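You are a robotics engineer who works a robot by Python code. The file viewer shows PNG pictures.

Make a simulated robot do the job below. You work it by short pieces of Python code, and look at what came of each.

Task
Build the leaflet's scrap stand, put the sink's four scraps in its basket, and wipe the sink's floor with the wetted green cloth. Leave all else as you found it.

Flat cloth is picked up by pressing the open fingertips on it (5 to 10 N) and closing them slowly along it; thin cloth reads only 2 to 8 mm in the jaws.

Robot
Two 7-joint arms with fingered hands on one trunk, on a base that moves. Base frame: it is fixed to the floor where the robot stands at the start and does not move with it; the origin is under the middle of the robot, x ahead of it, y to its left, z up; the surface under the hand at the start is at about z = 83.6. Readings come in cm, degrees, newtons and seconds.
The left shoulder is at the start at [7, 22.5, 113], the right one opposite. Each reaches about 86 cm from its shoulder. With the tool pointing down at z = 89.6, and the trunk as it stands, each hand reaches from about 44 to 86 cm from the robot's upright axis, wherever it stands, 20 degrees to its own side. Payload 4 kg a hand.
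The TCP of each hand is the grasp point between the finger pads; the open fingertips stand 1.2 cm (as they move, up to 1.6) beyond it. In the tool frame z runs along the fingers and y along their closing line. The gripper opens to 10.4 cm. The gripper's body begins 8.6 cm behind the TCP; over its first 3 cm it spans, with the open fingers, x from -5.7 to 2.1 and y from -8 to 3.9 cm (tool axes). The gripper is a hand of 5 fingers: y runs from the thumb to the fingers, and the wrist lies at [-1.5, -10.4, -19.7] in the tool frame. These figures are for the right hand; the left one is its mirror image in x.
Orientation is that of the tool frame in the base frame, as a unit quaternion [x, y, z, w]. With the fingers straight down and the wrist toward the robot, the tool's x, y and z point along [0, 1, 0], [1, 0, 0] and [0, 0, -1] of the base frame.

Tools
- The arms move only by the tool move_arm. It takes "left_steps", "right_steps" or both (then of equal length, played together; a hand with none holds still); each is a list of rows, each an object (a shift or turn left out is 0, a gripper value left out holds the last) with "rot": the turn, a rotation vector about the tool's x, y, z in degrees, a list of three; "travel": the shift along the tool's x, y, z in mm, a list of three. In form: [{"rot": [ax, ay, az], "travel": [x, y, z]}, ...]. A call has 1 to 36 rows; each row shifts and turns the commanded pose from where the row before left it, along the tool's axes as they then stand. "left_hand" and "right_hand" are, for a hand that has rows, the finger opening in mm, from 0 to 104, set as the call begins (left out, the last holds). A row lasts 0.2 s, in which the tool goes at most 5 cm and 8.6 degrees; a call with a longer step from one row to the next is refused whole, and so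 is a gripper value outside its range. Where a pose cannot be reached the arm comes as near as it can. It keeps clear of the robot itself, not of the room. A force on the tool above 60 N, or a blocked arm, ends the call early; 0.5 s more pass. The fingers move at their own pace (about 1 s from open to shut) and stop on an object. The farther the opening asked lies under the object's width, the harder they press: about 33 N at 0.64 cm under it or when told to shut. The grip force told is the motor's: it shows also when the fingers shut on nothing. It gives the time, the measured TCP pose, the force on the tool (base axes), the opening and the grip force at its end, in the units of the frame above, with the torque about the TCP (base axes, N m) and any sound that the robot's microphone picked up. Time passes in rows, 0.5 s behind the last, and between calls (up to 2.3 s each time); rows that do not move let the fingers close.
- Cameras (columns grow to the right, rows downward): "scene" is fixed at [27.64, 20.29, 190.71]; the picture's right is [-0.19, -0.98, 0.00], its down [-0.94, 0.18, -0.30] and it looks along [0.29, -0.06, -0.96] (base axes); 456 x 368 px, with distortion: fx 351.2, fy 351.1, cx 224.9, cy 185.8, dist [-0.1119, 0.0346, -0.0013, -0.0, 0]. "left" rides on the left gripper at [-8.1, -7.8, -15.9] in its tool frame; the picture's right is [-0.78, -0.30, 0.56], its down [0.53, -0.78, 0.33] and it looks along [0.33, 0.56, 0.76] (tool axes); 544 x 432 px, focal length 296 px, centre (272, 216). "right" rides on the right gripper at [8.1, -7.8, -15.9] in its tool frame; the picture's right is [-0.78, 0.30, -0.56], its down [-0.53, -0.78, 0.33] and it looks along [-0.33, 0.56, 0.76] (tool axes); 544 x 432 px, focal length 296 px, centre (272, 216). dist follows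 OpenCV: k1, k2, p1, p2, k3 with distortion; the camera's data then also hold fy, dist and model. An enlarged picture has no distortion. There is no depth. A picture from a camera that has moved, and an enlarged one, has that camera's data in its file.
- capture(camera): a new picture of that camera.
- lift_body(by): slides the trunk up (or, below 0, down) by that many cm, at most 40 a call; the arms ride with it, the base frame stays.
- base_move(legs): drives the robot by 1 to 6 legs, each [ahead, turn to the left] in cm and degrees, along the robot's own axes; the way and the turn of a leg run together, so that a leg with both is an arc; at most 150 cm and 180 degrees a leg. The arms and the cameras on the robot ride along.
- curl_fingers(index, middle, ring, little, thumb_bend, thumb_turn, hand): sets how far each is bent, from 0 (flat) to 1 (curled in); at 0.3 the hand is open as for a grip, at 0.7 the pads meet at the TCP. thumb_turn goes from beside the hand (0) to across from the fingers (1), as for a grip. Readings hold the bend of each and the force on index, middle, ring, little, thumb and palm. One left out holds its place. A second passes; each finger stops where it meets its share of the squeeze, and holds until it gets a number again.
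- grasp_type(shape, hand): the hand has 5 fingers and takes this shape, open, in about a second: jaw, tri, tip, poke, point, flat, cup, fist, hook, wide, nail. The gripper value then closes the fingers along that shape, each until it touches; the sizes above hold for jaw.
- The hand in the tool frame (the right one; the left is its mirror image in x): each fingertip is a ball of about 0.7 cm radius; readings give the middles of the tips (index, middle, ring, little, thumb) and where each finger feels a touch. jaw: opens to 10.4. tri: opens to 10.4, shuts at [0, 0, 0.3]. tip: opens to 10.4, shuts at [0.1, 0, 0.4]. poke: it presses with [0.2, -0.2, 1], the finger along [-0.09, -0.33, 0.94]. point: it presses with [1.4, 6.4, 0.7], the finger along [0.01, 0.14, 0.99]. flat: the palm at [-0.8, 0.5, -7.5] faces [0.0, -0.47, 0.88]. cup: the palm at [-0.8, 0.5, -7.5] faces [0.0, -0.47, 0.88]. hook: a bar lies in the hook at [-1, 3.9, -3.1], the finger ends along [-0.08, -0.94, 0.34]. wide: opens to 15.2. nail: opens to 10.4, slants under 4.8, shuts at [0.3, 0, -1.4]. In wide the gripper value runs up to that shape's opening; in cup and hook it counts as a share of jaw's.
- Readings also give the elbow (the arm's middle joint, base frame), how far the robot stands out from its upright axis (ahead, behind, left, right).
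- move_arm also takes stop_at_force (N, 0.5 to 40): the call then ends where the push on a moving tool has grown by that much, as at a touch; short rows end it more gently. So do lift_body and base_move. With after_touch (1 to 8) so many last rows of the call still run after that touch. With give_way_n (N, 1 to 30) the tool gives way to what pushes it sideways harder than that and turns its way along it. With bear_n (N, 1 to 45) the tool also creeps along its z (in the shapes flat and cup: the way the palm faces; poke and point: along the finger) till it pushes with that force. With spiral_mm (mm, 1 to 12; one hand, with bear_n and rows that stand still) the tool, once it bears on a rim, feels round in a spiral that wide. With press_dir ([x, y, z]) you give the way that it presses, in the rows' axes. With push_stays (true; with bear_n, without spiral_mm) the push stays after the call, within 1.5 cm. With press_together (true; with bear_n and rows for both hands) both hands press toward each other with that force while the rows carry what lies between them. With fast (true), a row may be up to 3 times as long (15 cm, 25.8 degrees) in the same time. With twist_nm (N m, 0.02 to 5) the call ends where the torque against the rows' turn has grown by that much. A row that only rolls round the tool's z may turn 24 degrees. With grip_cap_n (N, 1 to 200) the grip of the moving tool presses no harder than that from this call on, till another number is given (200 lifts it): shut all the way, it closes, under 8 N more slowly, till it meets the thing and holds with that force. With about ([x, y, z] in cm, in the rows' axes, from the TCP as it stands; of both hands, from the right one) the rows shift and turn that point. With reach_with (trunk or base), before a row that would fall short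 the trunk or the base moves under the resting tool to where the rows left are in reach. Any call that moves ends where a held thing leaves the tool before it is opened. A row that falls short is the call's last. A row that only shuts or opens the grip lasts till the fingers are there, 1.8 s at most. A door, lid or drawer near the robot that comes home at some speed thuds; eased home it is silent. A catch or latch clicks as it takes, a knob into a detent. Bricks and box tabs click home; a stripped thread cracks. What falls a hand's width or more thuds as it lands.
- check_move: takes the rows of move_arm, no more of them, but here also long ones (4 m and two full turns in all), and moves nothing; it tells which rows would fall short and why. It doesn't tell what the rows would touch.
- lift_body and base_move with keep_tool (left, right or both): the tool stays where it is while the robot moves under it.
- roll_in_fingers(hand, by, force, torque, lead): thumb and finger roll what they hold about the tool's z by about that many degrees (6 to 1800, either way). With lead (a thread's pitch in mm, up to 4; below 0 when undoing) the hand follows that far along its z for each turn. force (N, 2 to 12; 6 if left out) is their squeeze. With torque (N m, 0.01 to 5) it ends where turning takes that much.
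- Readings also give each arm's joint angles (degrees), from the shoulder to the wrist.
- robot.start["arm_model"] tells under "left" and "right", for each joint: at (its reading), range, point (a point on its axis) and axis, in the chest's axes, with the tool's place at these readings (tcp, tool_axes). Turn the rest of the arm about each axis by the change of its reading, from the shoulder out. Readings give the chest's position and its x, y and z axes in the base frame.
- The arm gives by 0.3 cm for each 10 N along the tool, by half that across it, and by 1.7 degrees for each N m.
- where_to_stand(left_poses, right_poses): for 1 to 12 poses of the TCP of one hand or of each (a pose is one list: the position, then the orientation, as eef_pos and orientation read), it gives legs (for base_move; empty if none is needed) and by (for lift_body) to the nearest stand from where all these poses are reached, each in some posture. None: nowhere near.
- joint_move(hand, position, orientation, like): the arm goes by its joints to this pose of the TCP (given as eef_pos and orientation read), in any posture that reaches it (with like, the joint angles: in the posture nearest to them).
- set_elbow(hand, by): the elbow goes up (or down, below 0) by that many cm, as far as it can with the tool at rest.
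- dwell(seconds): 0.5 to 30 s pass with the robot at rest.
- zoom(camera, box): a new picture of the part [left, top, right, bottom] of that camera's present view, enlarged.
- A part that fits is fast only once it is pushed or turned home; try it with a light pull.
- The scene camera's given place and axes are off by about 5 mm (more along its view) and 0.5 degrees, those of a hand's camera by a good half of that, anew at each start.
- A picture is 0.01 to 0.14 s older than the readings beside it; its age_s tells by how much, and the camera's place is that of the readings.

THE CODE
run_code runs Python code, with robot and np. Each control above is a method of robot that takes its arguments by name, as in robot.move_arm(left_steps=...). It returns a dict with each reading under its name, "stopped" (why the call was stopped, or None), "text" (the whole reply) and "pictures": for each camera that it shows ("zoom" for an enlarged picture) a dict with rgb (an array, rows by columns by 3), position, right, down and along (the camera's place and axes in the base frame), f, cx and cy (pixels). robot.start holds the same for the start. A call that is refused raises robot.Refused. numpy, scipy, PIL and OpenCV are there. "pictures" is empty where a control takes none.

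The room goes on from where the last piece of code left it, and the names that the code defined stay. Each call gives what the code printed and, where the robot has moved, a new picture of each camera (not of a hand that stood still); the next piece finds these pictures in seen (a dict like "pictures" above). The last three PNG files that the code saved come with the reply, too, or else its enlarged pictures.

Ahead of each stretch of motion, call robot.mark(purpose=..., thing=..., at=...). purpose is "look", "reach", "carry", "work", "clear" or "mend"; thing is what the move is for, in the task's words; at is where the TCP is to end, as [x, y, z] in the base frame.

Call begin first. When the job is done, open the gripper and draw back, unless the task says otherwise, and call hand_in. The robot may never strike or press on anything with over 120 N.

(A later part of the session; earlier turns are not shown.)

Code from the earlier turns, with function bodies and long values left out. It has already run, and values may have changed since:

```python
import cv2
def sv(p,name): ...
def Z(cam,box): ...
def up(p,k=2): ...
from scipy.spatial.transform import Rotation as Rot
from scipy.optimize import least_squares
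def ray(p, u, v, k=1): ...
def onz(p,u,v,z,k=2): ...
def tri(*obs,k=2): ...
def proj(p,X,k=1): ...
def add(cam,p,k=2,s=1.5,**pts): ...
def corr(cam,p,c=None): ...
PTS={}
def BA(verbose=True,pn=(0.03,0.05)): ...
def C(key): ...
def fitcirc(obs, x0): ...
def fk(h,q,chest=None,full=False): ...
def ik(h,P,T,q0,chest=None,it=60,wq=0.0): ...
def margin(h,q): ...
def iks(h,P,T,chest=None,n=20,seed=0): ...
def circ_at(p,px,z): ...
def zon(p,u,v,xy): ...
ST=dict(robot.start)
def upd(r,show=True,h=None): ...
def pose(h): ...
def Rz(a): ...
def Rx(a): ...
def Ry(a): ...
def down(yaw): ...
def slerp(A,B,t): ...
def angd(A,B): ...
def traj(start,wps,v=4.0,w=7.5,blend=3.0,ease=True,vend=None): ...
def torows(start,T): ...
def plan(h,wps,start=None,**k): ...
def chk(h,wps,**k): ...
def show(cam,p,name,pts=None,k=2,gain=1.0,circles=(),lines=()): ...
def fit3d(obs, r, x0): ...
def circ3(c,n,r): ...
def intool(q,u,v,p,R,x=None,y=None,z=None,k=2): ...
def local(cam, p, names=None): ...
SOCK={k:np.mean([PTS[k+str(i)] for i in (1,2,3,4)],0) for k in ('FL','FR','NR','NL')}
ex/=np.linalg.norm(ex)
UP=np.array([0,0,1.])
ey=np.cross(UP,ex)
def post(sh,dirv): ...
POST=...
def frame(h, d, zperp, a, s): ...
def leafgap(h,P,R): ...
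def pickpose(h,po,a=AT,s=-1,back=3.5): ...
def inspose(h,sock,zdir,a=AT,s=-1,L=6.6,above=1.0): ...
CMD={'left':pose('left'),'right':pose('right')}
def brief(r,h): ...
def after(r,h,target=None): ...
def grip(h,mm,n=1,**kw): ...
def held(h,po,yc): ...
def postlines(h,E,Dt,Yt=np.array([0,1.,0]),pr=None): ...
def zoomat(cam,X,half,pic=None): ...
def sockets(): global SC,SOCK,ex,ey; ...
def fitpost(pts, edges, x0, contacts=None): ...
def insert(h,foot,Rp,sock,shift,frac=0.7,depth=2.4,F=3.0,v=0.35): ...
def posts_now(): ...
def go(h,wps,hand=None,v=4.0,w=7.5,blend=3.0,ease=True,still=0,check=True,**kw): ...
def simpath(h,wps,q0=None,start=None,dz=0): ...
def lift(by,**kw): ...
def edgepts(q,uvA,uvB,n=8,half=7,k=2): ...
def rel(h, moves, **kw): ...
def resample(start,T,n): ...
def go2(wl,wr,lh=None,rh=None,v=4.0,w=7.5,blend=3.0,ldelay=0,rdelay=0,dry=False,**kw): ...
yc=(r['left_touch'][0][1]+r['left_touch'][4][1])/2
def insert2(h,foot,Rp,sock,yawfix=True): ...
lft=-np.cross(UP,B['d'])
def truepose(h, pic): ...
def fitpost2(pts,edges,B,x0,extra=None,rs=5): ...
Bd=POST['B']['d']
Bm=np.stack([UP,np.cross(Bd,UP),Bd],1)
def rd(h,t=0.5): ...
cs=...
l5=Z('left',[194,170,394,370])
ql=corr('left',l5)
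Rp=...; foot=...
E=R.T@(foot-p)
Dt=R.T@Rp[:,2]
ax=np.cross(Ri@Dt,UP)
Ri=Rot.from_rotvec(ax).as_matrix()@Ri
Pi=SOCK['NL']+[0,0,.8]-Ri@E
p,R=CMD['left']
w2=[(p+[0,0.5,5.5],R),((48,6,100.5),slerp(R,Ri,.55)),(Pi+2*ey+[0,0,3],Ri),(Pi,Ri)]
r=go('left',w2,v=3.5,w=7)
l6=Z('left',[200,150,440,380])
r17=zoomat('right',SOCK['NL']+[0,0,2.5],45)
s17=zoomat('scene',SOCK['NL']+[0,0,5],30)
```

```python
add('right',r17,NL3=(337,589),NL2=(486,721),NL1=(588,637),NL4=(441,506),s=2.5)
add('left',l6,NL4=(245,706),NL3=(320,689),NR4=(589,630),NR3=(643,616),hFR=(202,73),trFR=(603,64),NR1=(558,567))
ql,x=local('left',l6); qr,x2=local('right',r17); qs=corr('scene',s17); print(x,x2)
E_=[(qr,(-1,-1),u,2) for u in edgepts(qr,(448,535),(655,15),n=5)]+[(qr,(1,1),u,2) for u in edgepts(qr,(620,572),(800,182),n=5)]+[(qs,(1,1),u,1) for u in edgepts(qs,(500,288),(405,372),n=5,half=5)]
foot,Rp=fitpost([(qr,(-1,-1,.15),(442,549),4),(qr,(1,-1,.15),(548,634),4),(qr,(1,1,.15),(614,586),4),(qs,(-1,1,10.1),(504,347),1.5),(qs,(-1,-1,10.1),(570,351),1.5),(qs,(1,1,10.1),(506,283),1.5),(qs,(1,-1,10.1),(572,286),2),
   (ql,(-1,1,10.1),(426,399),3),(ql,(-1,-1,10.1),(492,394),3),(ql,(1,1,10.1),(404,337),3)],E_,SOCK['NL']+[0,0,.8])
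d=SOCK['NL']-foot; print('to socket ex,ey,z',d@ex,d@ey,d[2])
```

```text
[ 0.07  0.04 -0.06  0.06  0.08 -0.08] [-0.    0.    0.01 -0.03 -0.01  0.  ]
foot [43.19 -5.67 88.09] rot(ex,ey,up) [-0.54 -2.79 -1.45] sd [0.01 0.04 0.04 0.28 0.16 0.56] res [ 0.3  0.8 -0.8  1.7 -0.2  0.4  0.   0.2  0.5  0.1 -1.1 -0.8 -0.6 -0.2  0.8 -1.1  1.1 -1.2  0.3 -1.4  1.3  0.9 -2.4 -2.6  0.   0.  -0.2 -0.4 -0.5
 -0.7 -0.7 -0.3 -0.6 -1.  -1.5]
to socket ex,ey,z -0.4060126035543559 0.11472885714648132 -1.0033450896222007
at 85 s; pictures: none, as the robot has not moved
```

```python
p,R=CMD['left']; Bs=np.stack([ex,ey,UP],1); dR=slerp(np.eye(3),Bs@Rp.T,0.9); d=SOCK['NL']-foot+[0,0,0.4]
robot.mark(purpose='work',thing='post',at=list(foot+dR@(p-foot)+d-[0,0,2.5]))
r=go('left',[(foot+dR@(p-foot)+d,dR@R)],v=0.4,w=1.5,ease=False)
r17=zoomat('right',SOCK['NL']+[0,0,2.5],45); qr,_=local('right',r17)
show('right',r17,'b.png',PTS,gain=1.8,lines=[[SOCK['NL']+.6*(i*ex+j*ey)+[0,0,z] for z in(.55,8)] for i,j in[(1,1),(1,-1),(-1,-1)]])
s17=zoomat('scene',SOCK['NL']+[0,0,5],30); show('scene',s17,'c.png',gain=1.8,lines=[[SOCK['NL']+.6*(i*ex+j*ey)+[0,0,z] for z in(.55,10.5)] for i,j in[(1,1),(-1,1),(-1,-1)]])
```

```text
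t=85.5 left pos=[42.93, -4.66, 95.36] F=[0.1, 0.3, -0.8] T=[-0.02, 0.0, 0.02] w=1.06 gf=9.0 ff=[7.6, 0.1, 0.0, 0.1, 7.6, 0.0] q=[27.5, 33.1, -47.5, 125.0, 41.5, -49.5, 71.0] elbow=[21.34, 39.27, 94.53] chest=[0.08, 0.08, 119.15]
  tips [[-0.13, 1.12, 0.43], [0.83, -0.2, -5.91], [2.51, -0.47, -6.58], [3.72, -0.52, -6.98], [-0.09, -1.05, 0.2]] touch [[-0.12, 0.55, 0.35], None, None, None, [-0.07, -0.64, 0.29]]
  err [-0.05  0.08 -0.03] 0.2 rows 2
Traceback (most recent call last):
  File "code65", line 4, in <module>
    r17=zoomat('right',SOCK['NL']+[0,0,2.5],45); qr,_=local('right',r17)
                                                      ~~~~~^^^^^^^^^^^^^
  File "code22", line 9, in local
    x=least_squares(f,np.zeros(6)).x; return corr(cam,p,CORR[cam]+x),x
      ~~~~~~~~~~~~~^^^^^^^^^^^^^^^
  File "code22", line 8, in f
    def f(x): return np.r_[np.concatenate([(proj(corr(cam,o[1],CORR[cam]+x),PTS[o[2]],o[5])[0]-[o[3],o[4]])/o[6] for o in ob]),x/np.array([.07]*3+[.15]*3)]
                           ~~~~~~~~~~~~~~^^^^^^^^^^^^^^^^^^^^^^^^^^^^^^^^^^^^^^^^^^^^^^^^^^^^^^^^^^^^^^^^^^^^^^^^^^^^^^^^^^^^^
ValueError: need at least one array to concatenate
at 85 s; pictures: scene, left, 182_zoom.png
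```

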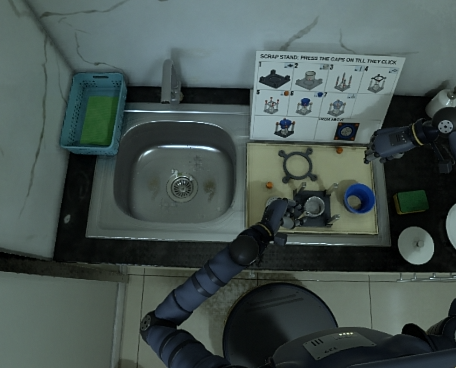

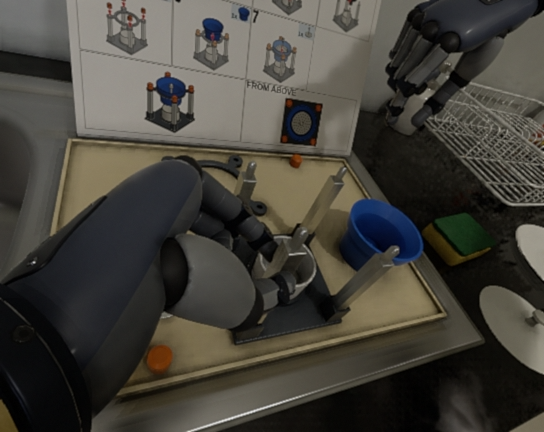

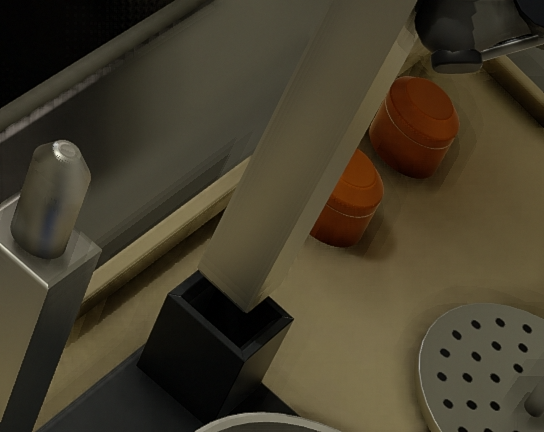

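```python
def same(qold,pnew):
    q=dict(pnew); q.update({k:qold[k] for k in('position','right','down','along')}); return q
def draw(q,name,lines=(),pts=None,gain=1.8,k=2):
    im=np.clip(up(q,k).astype(float)*gain,0,255).astype(np.uint8).copy()
    for L in lines: cv2.polylines(im,[np.round(proj(q,np.array(L),k)).astype(np.int32)],False,(0,255,255),1)
    for n,X in (pts or {}).items():
        u,v=proj(q,X,k)[0]; cv2.circle(im,(int(round(u)),int(round(v))),2,(255,0,0),-1); cv2.putText(im,n,(int(u)+5,int(v)-5),0,0.45,(255,255,0),1)
    sv(im,name)
qr=same(qr,r17)
draw(qr,'b.png',lines=[[SOCK['NL']+.6*(i*ex+j*ey)+[0,0,z] for z in(.55,8)] for i,j in[(1,1),(1,-1),(-1,-1)]],pts={k:PTS[k] for k in('NL1','NL2','NL3','NL4')})
s17=zoomat('scene',SOCK['NL']+[0,0,5],30); show('scene',s17,'c.png',gain=1.8,lines=[[SOCK['NL']+.6*(i*ex+j*ey)+[0,0,z] for z in(.55,10.5)] for i,j in[(1,1),(-1,1),(-1,-1)]])
```

```text
at 85 s; pictures: b.png, c.png
```

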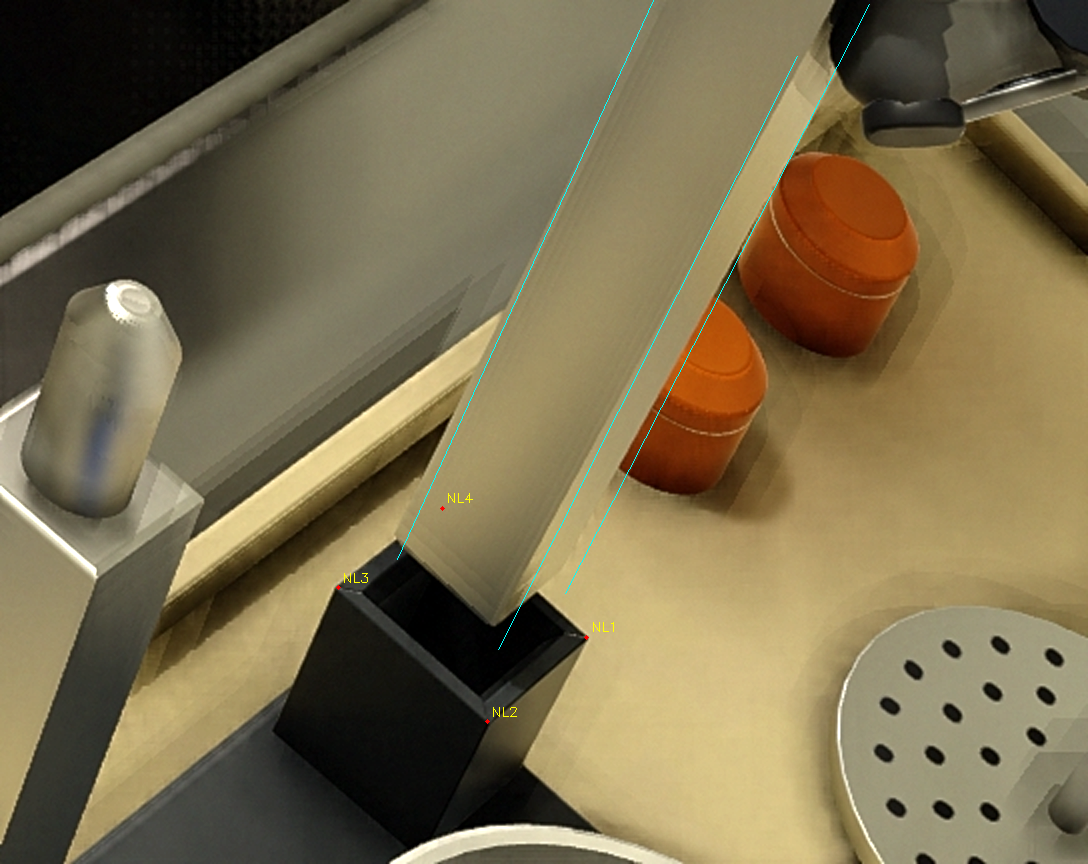

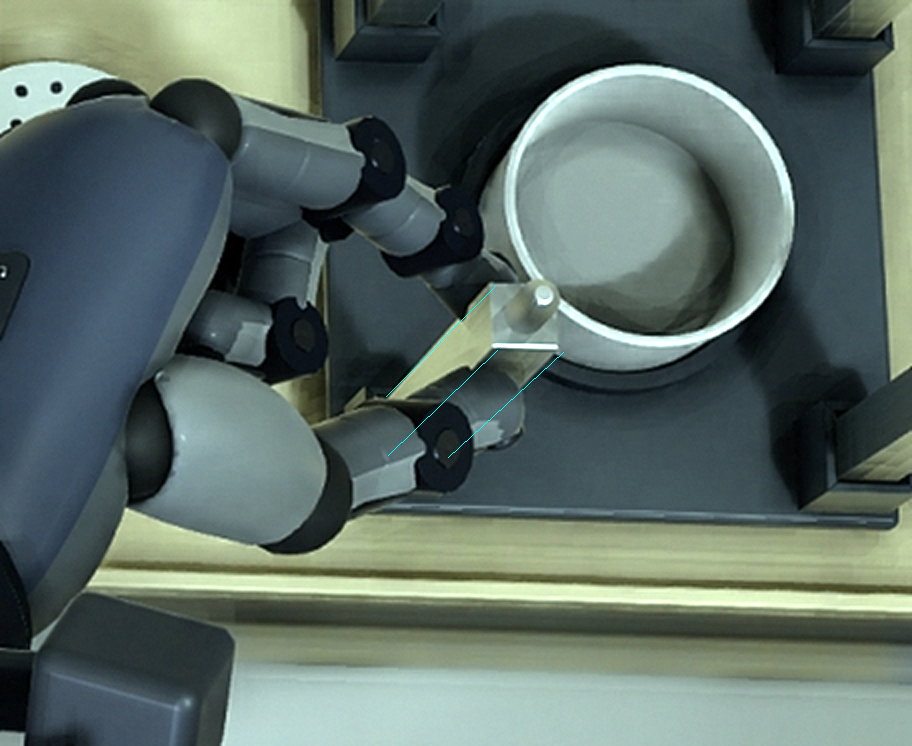

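```python
qs=corr('scene',s17)
E_=[(qr,(-1,-1),u,2) for u in edgepts(qr,(402,525),(645,15),n=5)]+[(qr,(1,1),u,2) for u in edgepts(qr,(622,462),(790,165),n=5)]+[(qs,(1,1),u,1) for u in edgepts(qs,(486,290),(395,387),n=5,half=5)]
foot,Rp=fitpost([(qr,(-1,-1,.15),(395,536),4),(qr,(1,-1,.15),(496,623),4),(qs,(-1,1,10.1),(493,347),1.5),(qs,(-1,-1,10.1),(558,349),1.5),(qs,(1,1,10.1),(491,283),1.5)],E_,SOCK['NL']+[0,0,.4])
d=SOCK['NL']-foot; print('to socket ex,ey,z',d@ex,d@ey,d[2])
assert np.linalg.norm(d[:2])<0.3
r=insert2('left',foot,Rp,'NL')
r17=zoomat('right',SOCK['NL']+[0,0,2.5],45); draw(same(qr,r17),'a.png')
```

```text
foot [42.7  -5.35 87.61] rot(ex,ey,up) [-0.18  1.03 -0.06] sd [0.01 0.04 0.05 0.29 0.17 0.57] res [-0.1 -0.3 -0.2  1.  -0.4 -0.6  0.5 -0.4 -0.6 -0.8  0.4  0.9 -0.4 -0.5 -0.8  0.3 -0.  -0.2 -0.3 -0.7  0.4 -0.4  0.  -0.1 -0.3]
to socket ex,ey,z 0.14051448231509697 -0.08199521175085525 -0.5242681534503078
t=88.5 left pos=[42.89, -4.9, 92.79] F=[-0.4, -0.8, 2.2] T=[0.0, -0.01, 0.0] w=1.06 gf=11.9 ff=[11.1, 0.0, 0.0, 0.0, 11.1, 0.1] q=[25.0, 33.1, -48.7, 122.1, 40.5, -45.3, 68.4] elbow=[20.04, 39.21, 93.82] chest=[0.05, 0.07, 119.15]
  tips [[-0.11, 1.17, 0.31], [0.83, -0.2, -5.91], [2.51, -0.47, -6.58], [3.72, -0.52, -6.98], [-0.09, -1.05, 0.2]] touch [[-0.02, 0.59, 0.34], None, None, None, [-0.05, -0.57, 0.2]]
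  >> stopped in row 12 (left hand): the force on the tool changed by as much as was asked; the commanded pose now lies on the row's line, as far along as the tool got
depth 2.0457318465496854
at 89 s; pictures: scene, left, a.png
```

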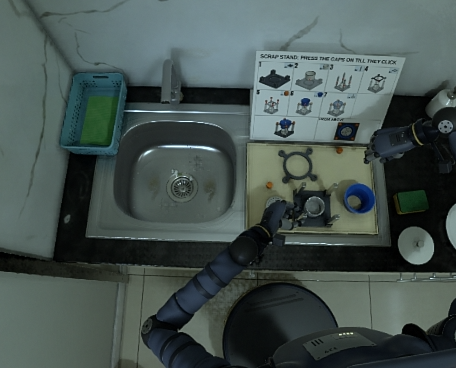

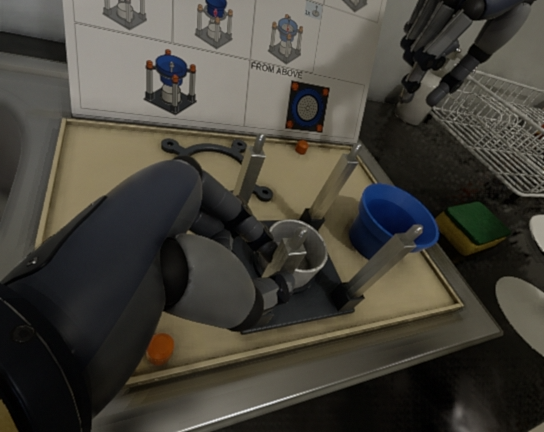

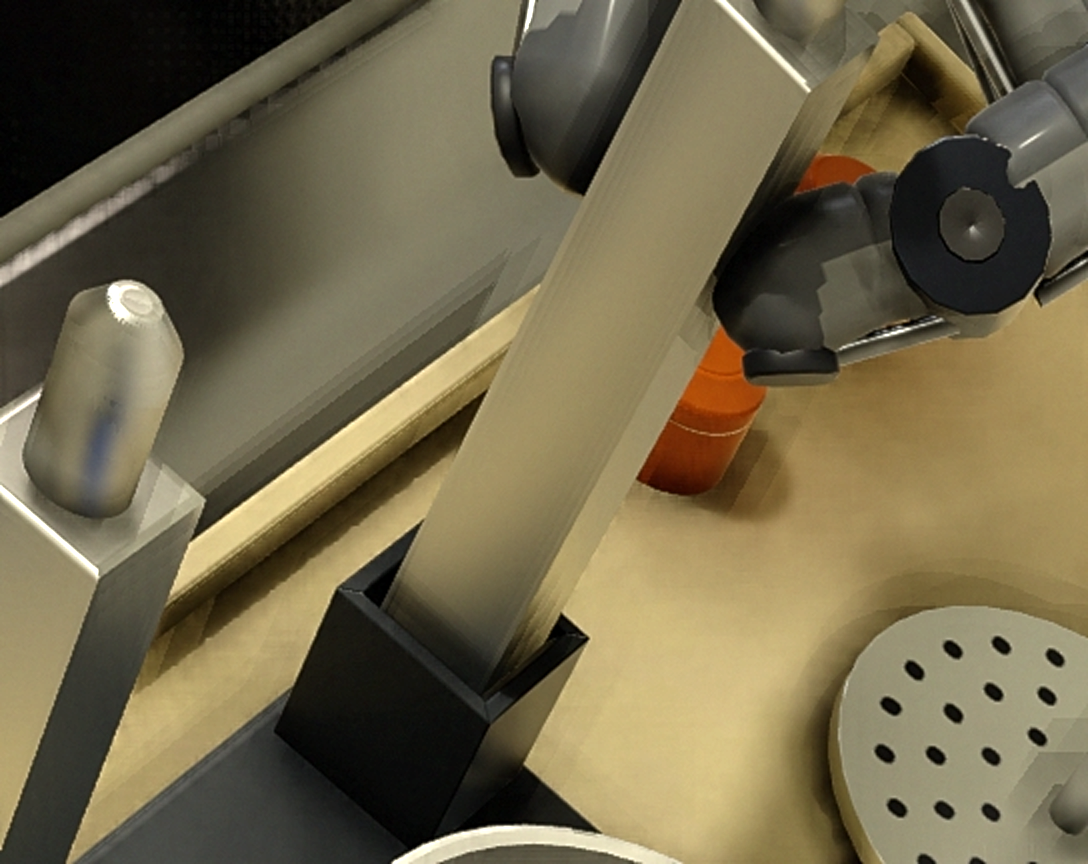

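```python
H4=np.array([PTS[k] for k in('hFL','hFR','hNR','hNL')]); RC=H4.mean(0); rx=(H4[0]+H4[1]-H4[2]-H4[3]);rx[2]=0;rx/=np.linalg.norm(rx); ry=np.cross(UP,rx); ryaw=np.degrees(np.arctan2(rx[1],rx[0])); print(RC,ryaw,np.linalg.norm(H4-RC,axis=1))
robot.mark(purpose='clear',thing='post',at=[44,8,93])
r=grip('left',27)
G=RC-4.34*ry; Rr=down(90+ryaw)
robot.mark(purpose='reach',thing='ring',at=[float(G[0]),float(G[1]),83.6])
r=upd(robot.grasp_type(shape='nail',hand='right'),False); brief(r,'right'); print(r['right_fingertips'])
p0,R0=CMD['left']; Rl=down(-103.3)
wl=[(p0+3*ey+[0,0,1.5],R0),(p0+8*ey+[-1.5,0,3],slerp(R0,Rl,.5)),((44,8.5,93),Rl)]
Pg=np.r_[G[:2],0]-Rr@np.array([0.3,0,0])
wr=[(Pg+[-0.5,-4,94],Rr),(Pg+[0,0,86.3],Rr)]
r=go2(wl,wr,rh=19,blend=2.5); print(r['right_fingertips'])
r18=Z('right',[150,130,370,350]); show('right',r18,'a.png',PTS,gain=1.6,circles=[(RC[0],RC[1],RC[2],4.75),(RC[0],RC[1],RC[2],3.93)])
```

```text
[ 61.04 -10.19  84.79] -6.400995600309091 [6.52 6.53 6.52 6.53]
t=90.0 left pos=[42.92, -4.91, 92.77] F=[0.07, -0.11, 0.51] T=[-0.01, 0.01, 0.0] w=2.93 gf=0.0 ff=[0.0, 0.0, 0.0, 0.0, 0.0, 0.0] q=[25.0, 33.1, -48.7, 122.1, 40.5, -45.4, 68.4] elbow=[20.26, 39.41, 93.99] chest=[0.08, 0.07, 119.15]
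t=90.9 right pos=[53.33, -28.04, 99.39] F=[-0.9, 0.8, 0.0] T=[-0.02, -0.01, -0.01] w=9.73 gf=0.1 ff=[0.1, 0.0, 0.1, 0.0, 0.1, 0.1] q=[71.0, 58.5, -62.5, 87.0, 110.1, -80.2, -57.6] elbow=[24.84, -49.76, 113.85] chest=[0.08, 0.07, 119.15]
[[0.01, 5.77, 0.19], [-0.85, -0.35, -4.75], [-2.56, -0.72, -5.56], [-3.67, -0.8, -6.23], [0.01, -5.86, 0.14]]
t=94.7 left pos=[44.21, 8.6, 93.01] F=[-0.2, -0.7, 0.0] T=[0.01, 0.02, 0.0] w=2.91 gf=0.0 ff=[0.0, 0.0, 0.0, 0.1, 0.0, 0.0] q=[58.5, 40.8, -60.4, 106.1, 95.8, -77.5, -46.1] elbow=[29.95, 42.73, 106.05] chest=[0.1, 0.08, 119.13]
  err [0.21 0.1  0.01] 0.46
t=94.7 right pos=[60.88, -14.66, 86.23] F=[-0.1, -0.1, 0.5] T=[0.0, -0.02, -0.01] w=1.98 gf=0.1 ff=[0.0, 0.0, 0.0, 0.1, 0.0, 0.0] q=[65.4, 32.9, -69.0, 66.3, 99.8, -67.5, -60.5] elbow=[33.0, -39.12, 107.81] chest=[0.1, 0.08, 119.13]
  err [ 0.02 -0.12 -0.07] 0.48
[[0.29, 1.76, -1.37], [-0.85, -0.35, -4.75], [-2.51, -0.67, -5.47], [-3.6, -0.91, -6.1], [0.23, -1.8, -1.43]]
at 95 s; pictures: scene, right, left, a.png
```

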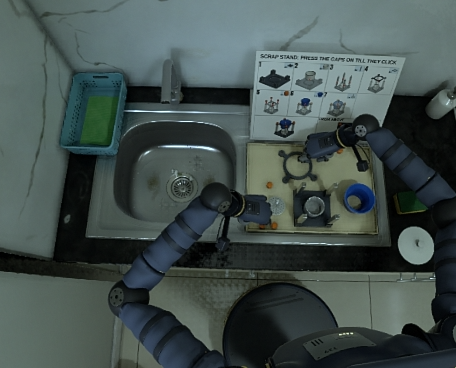

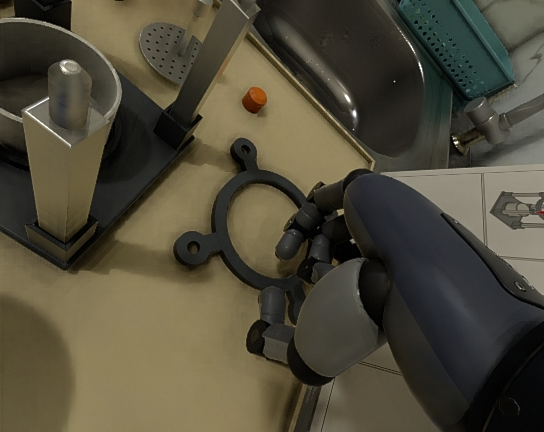

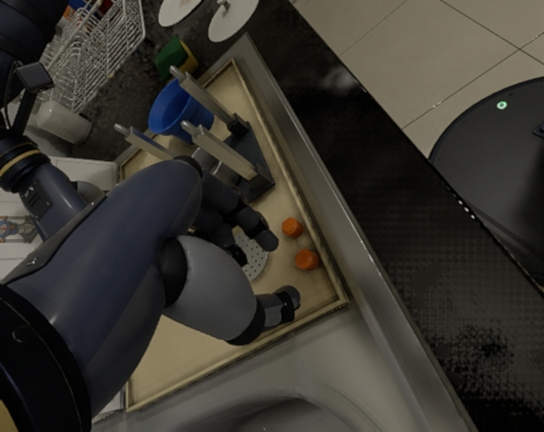

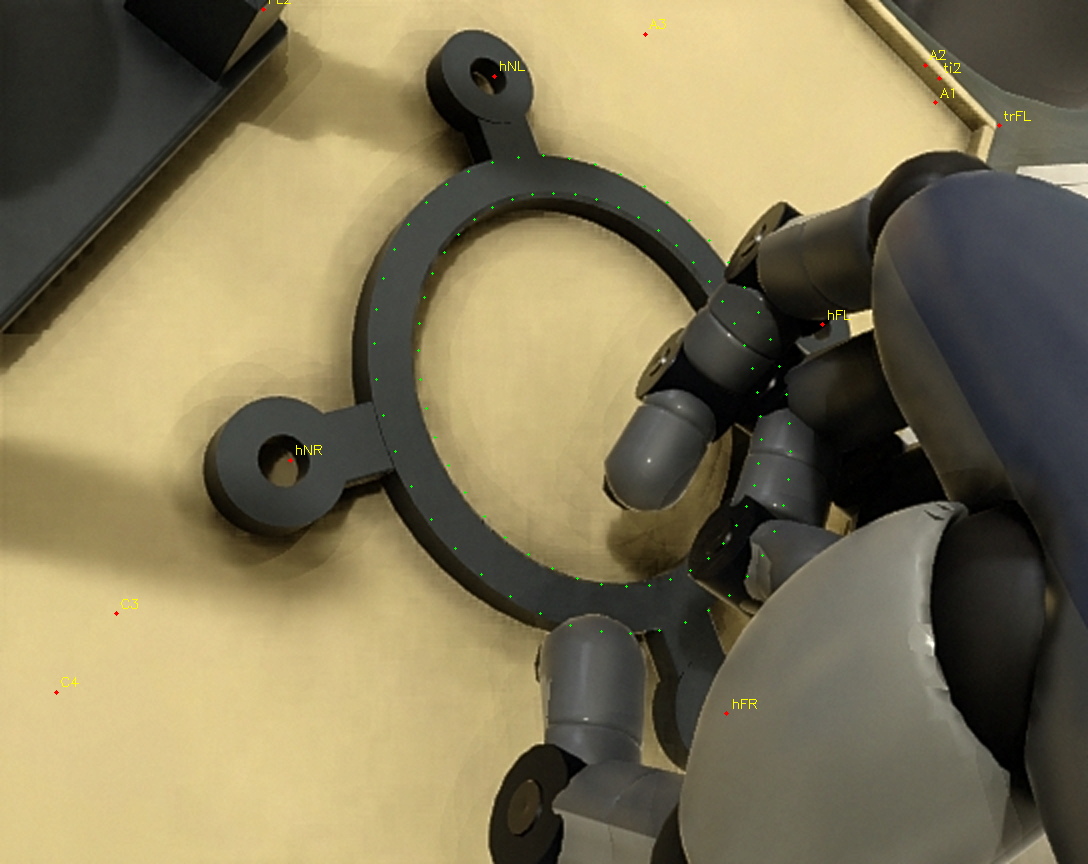

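```python
add('right',r18,hNR=(284,461),hNL=(487,76),trFL=(996,124))
pt,Rt=truepose('right',r18); print(pt,pose('right')[0],CMD['right'][0]); CMD['right']=(pt,slerp(Rt,CMD['right'][1],.5))
r=go('right',[(Pg+[0,0,84.2],Rr),(Pg+[0,0,83.1],Rr)],v=0.6,blend=.3,ease=False,stop_at_force=2.5)
r19=Z('right',[150,130,370,350]); show('right',r19,'a.png',PTS,gain=1.6)
```

```text
[ 60.96 -14.63  86.26] [ 60.88 -14.66  86.23] [ 60.87 -14.58  86.28]
t=96.6 right pos=[60.84, -14.59, 83.43] F=[0.2, -0.2, -0.3] T=[0.0, 0.0, 0.04] w=1.95 gf=0.1 ff=[0.2, 0.0, 0.0, 0.0, 0.1, 0.0] q=[62.8, 31.8, -68.4, 63.9, 99.4, -65.8, -63.4] elbow=[33.37, -38.4, 106.51] chest=[0.08, 0.08, 119.12]
  >> stopped in row 6 (right hand): the force on the tool changed by as much as was asked; the commanded pose now lies on the row's line, as far along as the tool got
  err [-0.02 -0.05  0.33] 0.29 rows 6
at 97 s; pictures: scene, right, a.png
```

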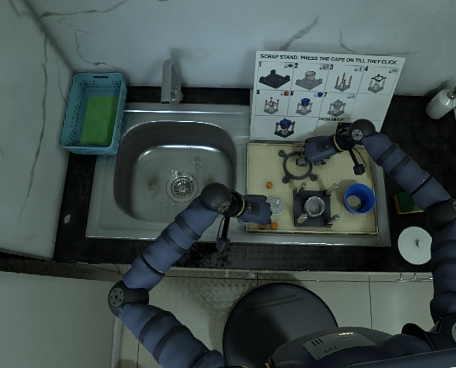

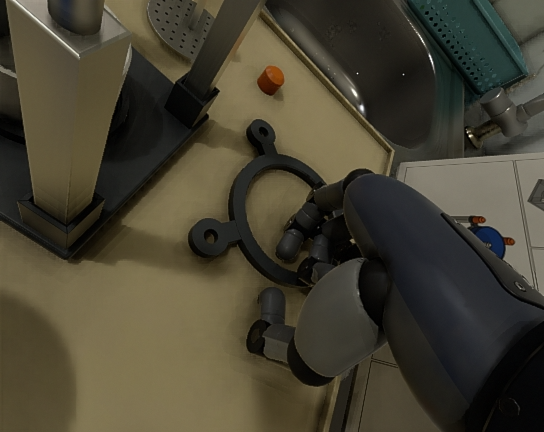

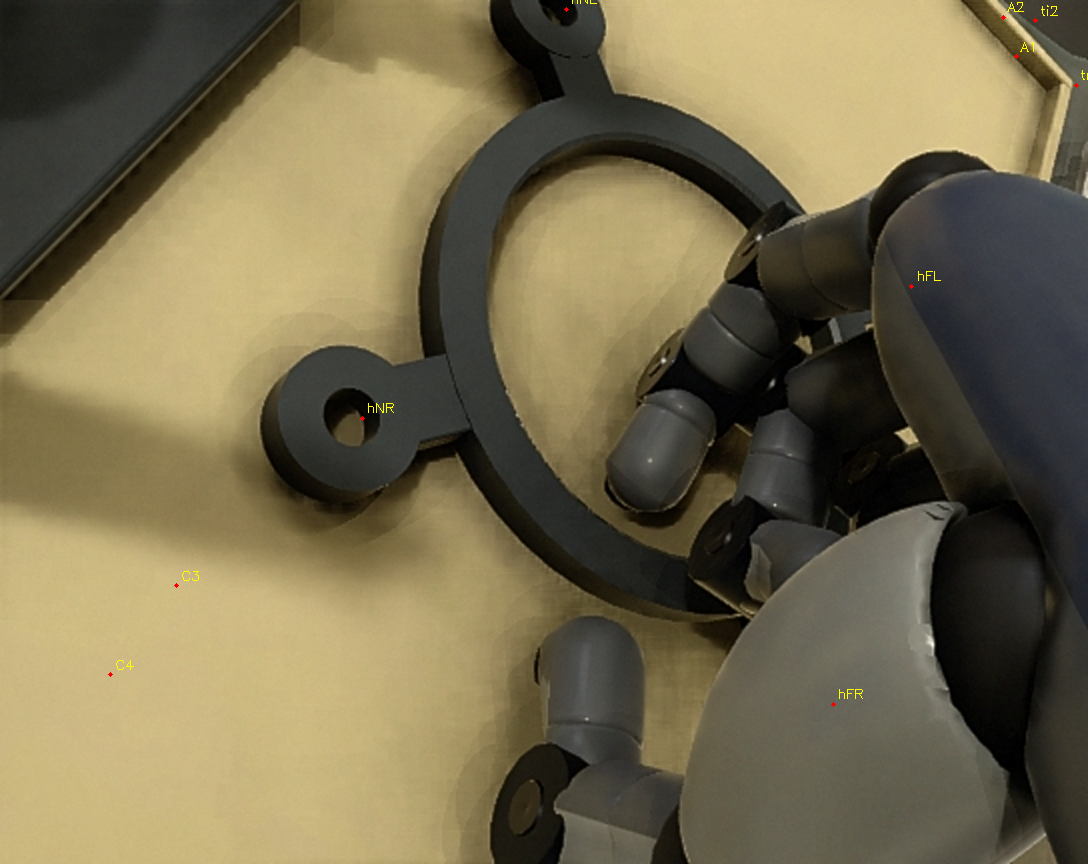

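```python
r=grip('right',0,n=5,grip_cap_n=8,bear_n=2.5); CMD['right']=pose('right')
r19=Z('right',[150,130,370,350]); show('right',r19,'a.png',PTS,gain=1.6)
```

```text
t=98.9 right pos=[60.85, -14.58, 83.43] F=[0.5, 0.3, 2.47] T=[0.06, 0.03, -0.02] w=0.48 gf=7.8 ff=[8.4, 0.1, 0.0, 0.1, 6.8, 0.0] q=[62.7, 31.7, -68.4, 63.7, 99.4, -65.8, -63.5] elbow=[33.37, -38.4, 106.51] chest=[0.05, 0.09, 119.13]
  tips [[0.42, 0.75, -1.34], [-0.82, -0.31, -5.81], [-2.49, -0.59, -6.41], [-3.62, -0.81, -6.88], [0.24, -1.11, -1.66]] touch [[0.23, 0.44, -0.82], None, None, None, [0.34, -0.61, -1.32]]
at 99 s; pictures: scene, right, a.png
```

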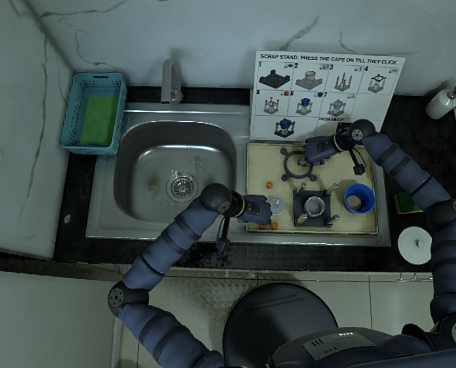

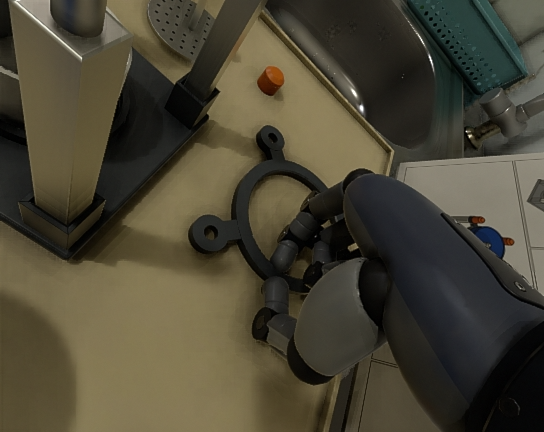

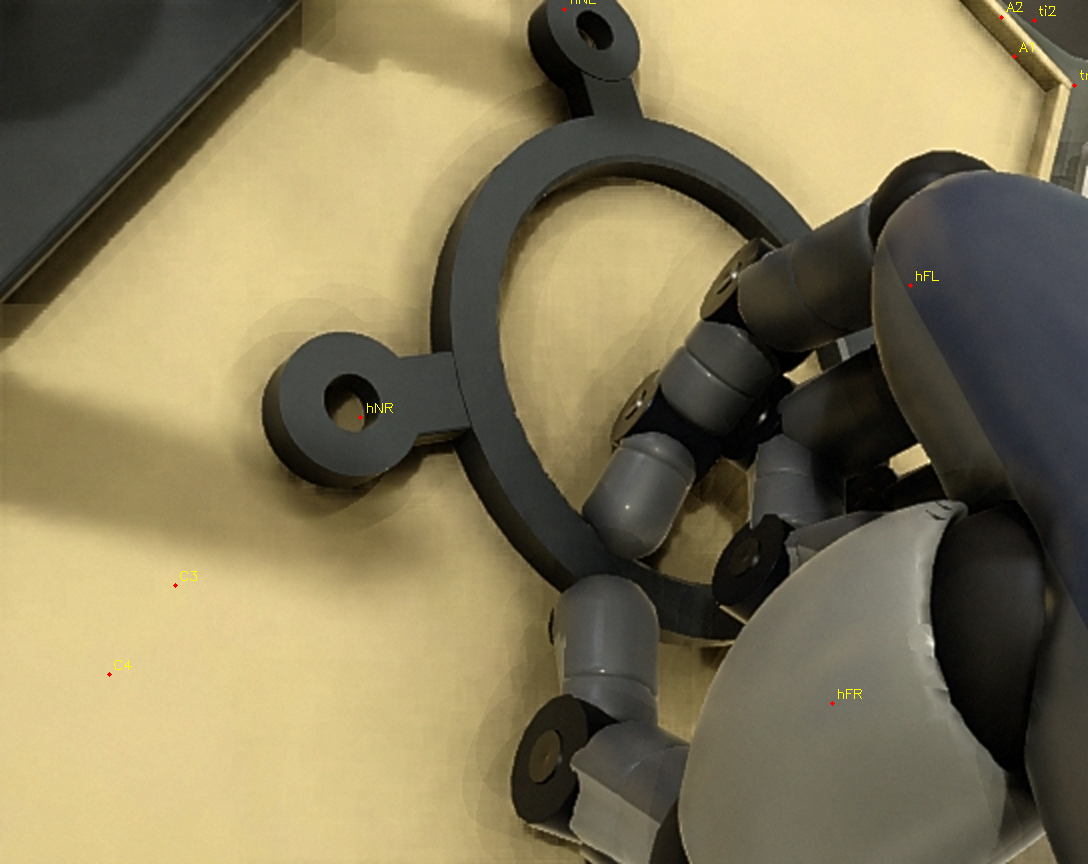

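```python
robot.mark(purpose='carry',thing='ring',at=[45.3,-15.2,95])
r=rel('right',[[0,0,.4],[0,0,.8],[0,0,.8]])
r19=Z('right',[130,100,370,350]); show('right',r19,'a.png',gain=1.6)
s19=Z('scene',[270,135,345,196]); show('scene',s19,'b.png',gain=1.6)
```

```text
t=99.8 right pos=[60.7, -14.58, 85.22] F=[0.1, 0.6, -0.4] T=[-0.03, 0.02, -0.02] w=0.37 gf=7.8 ff=[5.9, 0.0, 0.0, 0.0, 6.0, 0.0] q=[63.9, 32.6, -68.0, 65.9, 99.1, -67.0, -61.3] elbow=[33.43, -38.88, 107.17] chest=[0.08, 0.08, 119.12]
  tips [[0.34, 0.8, -1.28], [-0.87, -0.16, -5.98], [-2.49, -0.49, -6.46], [-3.68, -0.5, -6.95], [0.22, -1.08, -1.61]] touch [[0.14, 0.24, -0.98], None, None, None, [0.21, -0.48, -0.97]]
at 100 s; pictures: scene, right, a.png, b.png
```

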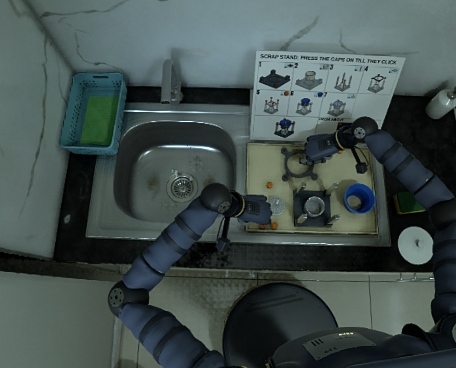

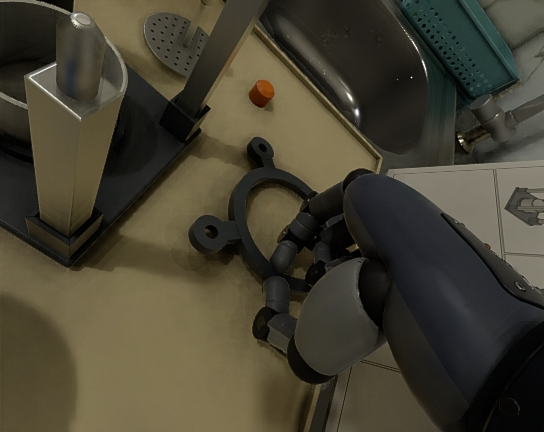

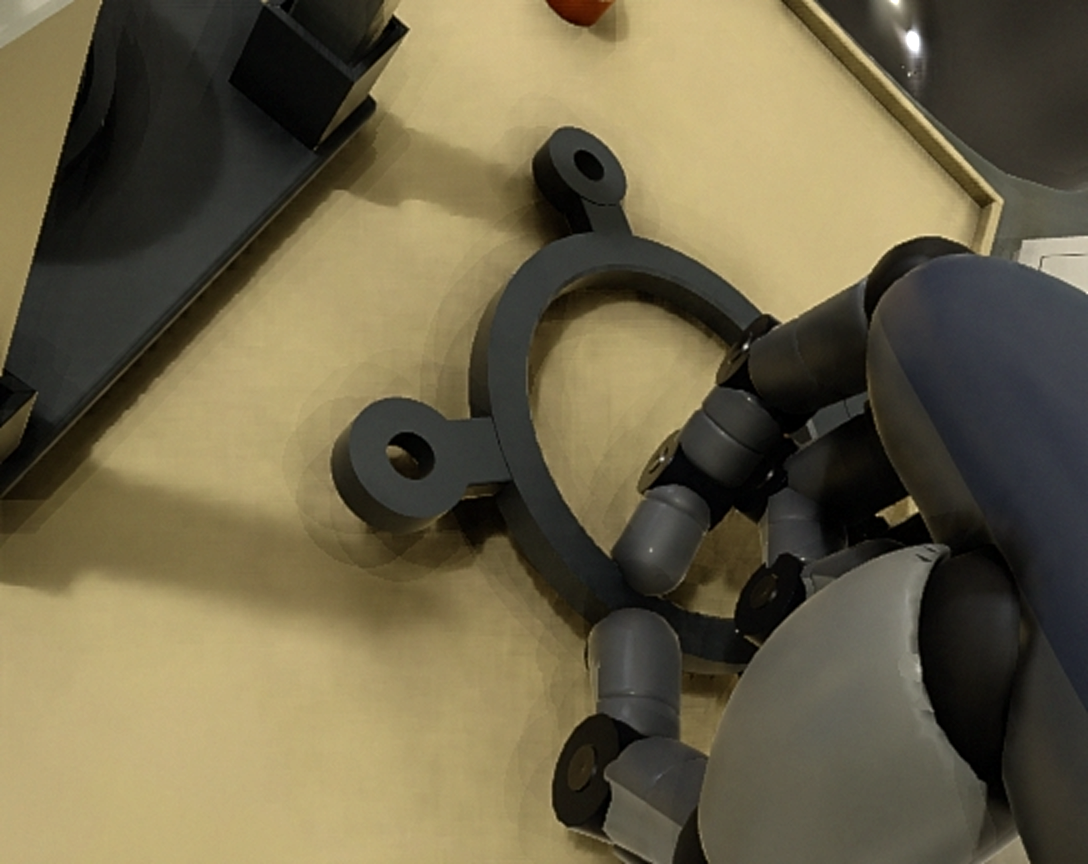

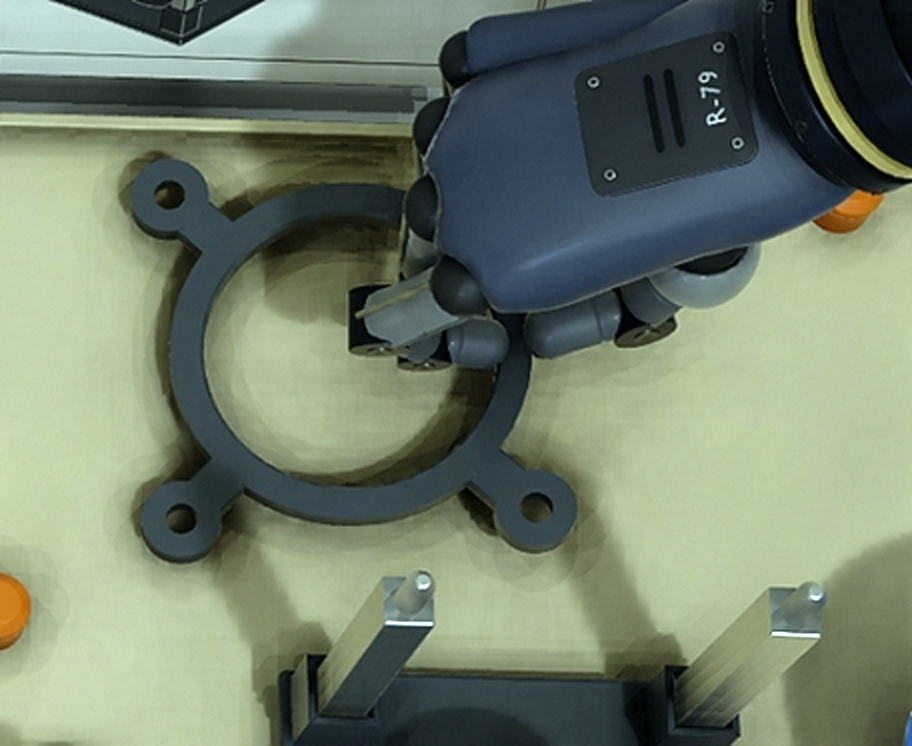

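```python
HM={'FL':(4.615,4.615),'FR':(4.615,-4.615),'NR':(-4.615,-4.615),'NL':(-4.615,4.615)}
def fitring(obs,c0,yaw0,circ=()):
    def f(x):
        Rg=Rz(yaw0)@Rot.from_rotvec(np.radians(x[3:6])).as_matrix(); r=[]
        for q,k,uv,s in obs: r+=list((proj(q,x[:3]+Rg@np.r_[HM[k],0],2)[0]-uv)/s)
        return r+list(x[3:6]/10)+list((x[:3]-c0)/2)
    s=least_squares(f,np.r_[c0,0,0,0]); Rg=Rz(yaw0)@Rot.from_rotvec(np.radians(s.x[3:6])).as_matrix()
    print('centre',s.x[:3],'rot',s.x[3:],'sd',np.sqrt(np.diag(np.linalg.inv(s.jac.T@s.jac))),'res',np.round(s.fun[:-6],1)); print({k:s.x[:3]+Rg@np.r_[v,0] for k,v in HM.items()}); return s.x[:3],Rg
add('right',r19,FL2=(361,83),FL1=(409,31),trFL=(1002,201)); qr,x=local('right',r19); qs=corr('scene',s19); print(x)
c,Rg=fitring([(qr,'NL',(589,164),2),(qr,'NR',(409,455),2),(qs,'NL',(180,518),1),(qs,'NR',(537,507),1),(qs,'FL',(168,194),1)],RC+[0,0,1],ryaw)
```

```text
[-0.09  0.04 -0.06 -0.09 -0.05  0.04]
centre [ 61.27 -10.5   85.71] rot [-7.73 -1.22 -5.36] sd [0.02 0.02 0.06 0.43 0.6  0.17] res [ 0.7  0.1  1.9  0.7  1.   0.8 -1.   1.2  0.5  0. ]
{'FL': array([66.73, -6.95, 85.22]), 'FR': array([ 64.84, -15.9 ,  86.45]), 'NR': array([ 55.81, -14.04,  86.2 ]), 'NL': array([57.69, -5.09, 84.97])}
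at 100 s; pictures: none, as the robot has not moved
```

```python
p,R=CMD['right']; pin_=p+R@np.array([0.2,-0.1,-1.0]); dR=Rot.from_rotvec(np.radians(8)*rx).as_matrix()
r=go('right',[(pin_+dR@(p-pin_)+[0,0,1.2],dR@R)],v=0.6,w=3,ease=False,hand=0,grip_cap_n=14)
r19=Z('right',[130,100,370,350]); show('right',r19,'a.png',PTS,gain=1.6)
s19=Z('scene',[270,135,345,196]); show('scene',s19,'b.png',gain=1.6)
```

```text
t=100.8 right pos=[60.91, -14.38, 86.67] F=[0.7, 0.4, -1.5] T=[-0.03, -0.01, 0.03] w=0.21 gf=14.4 ff=[12.4, 0.1, 0.1, 0.0, 12.3, 0.0] q=[61.1, 34.3, -63.1, 65.9, 105.1, -66.4, -66.6] elbow=[32.29, -39.72, 106.28] chest=[0.08, 0.06, 119.13]
  tips [[0.34, 0.8, -1.28], [-0.87, -0.16, -5.98], [-2.47, -0.33, -6.48], [-3.68, -0.5, -6.95], [0.15, -1.12, -1.5]] touch [[0.0, 0.34, -0.78], None, None, None, [-0.06, -0.64, -0.82]]
  err [0.1  0.06 0.09] 0.17 rows 3
at 101 s; pictures: scene, right, a.png, b.png
```

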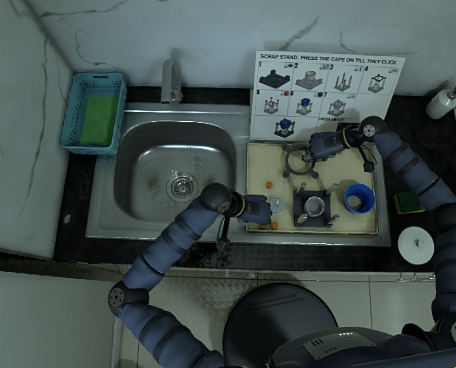

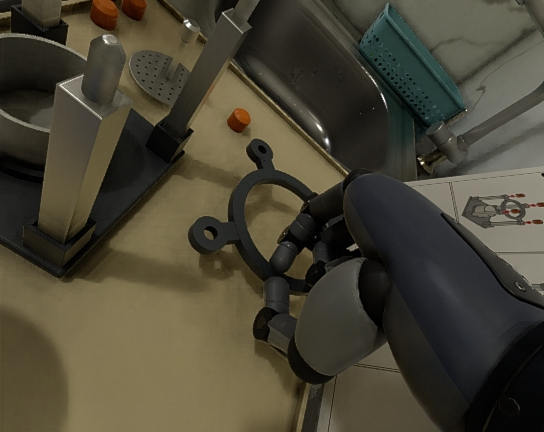

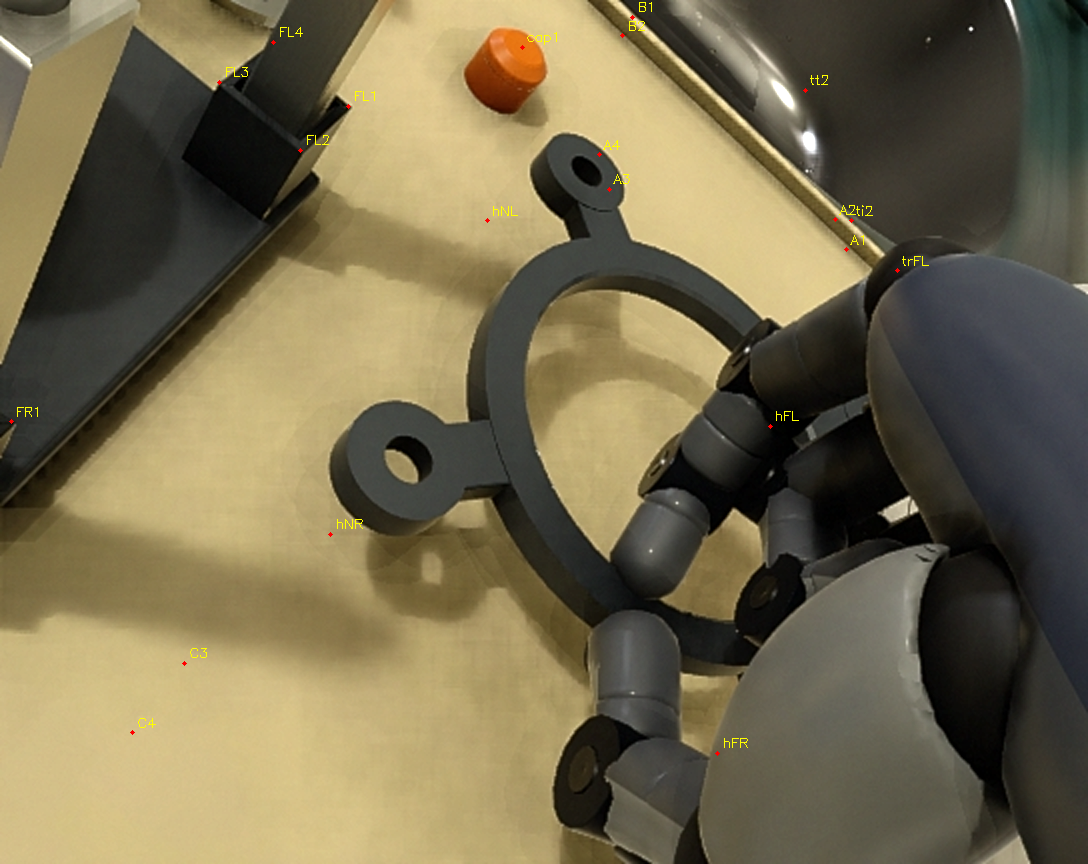

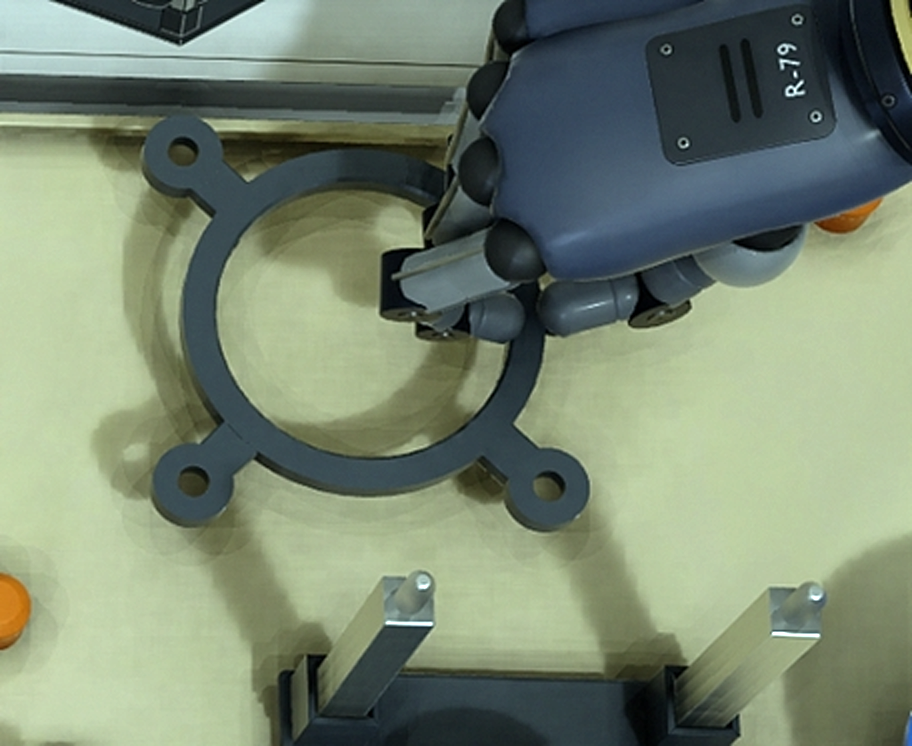

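```python
add('right',r19,FL2=(299,150),FL1=(350,106),FL3=(219,82),cap1=(521,44)); qr,x=local('right',r19); qs=corr('scene',s19); print(x)
c,Rg=fitring([(qr,'NL',(587,171),2),(qr,'NR',(408,459),2),(qs,'NL',(193,481),1),(qs,'NR',(549,487),1),(qs,'FL',(182,152),1)],RC+[0,0,3],ryaw)
s20=Z('scene',[290,175,355,228]); show('scene',s20,'a.png',PTS,gain=1.6)
l7=Z('left',[100,55,280,200]); show('left',l7,'b.png',PTS,gain=1.8)
r20=Z('right',[130,100,370,350]); show('right',r20,'c.png',gain=1.6)
```

```text
[-0.01 -0.02  0.   -0.09 -0.01  0.05]
centre [ 61.42 -10.51  87.65] rot [-0.63 -0.49 -5.86] sd [0.02 0.02 0.05 0.4  0.55 0.17] res [-0.9 -0.5 -0.8 -0.2 -0.  -0.4 -0.5 -1.1  0.4  0.2]
{'FL': array([66.91, -6.98, 87.64]), 'FR': array([ 64.95, -16.  ,  87.74]), 'NR': array([ 55.93, -14.04,  87.65]), 'NL': array([57.89, -5.02, 87.56])}
at 101 s; pictures: a.png, b.png, c.png
```

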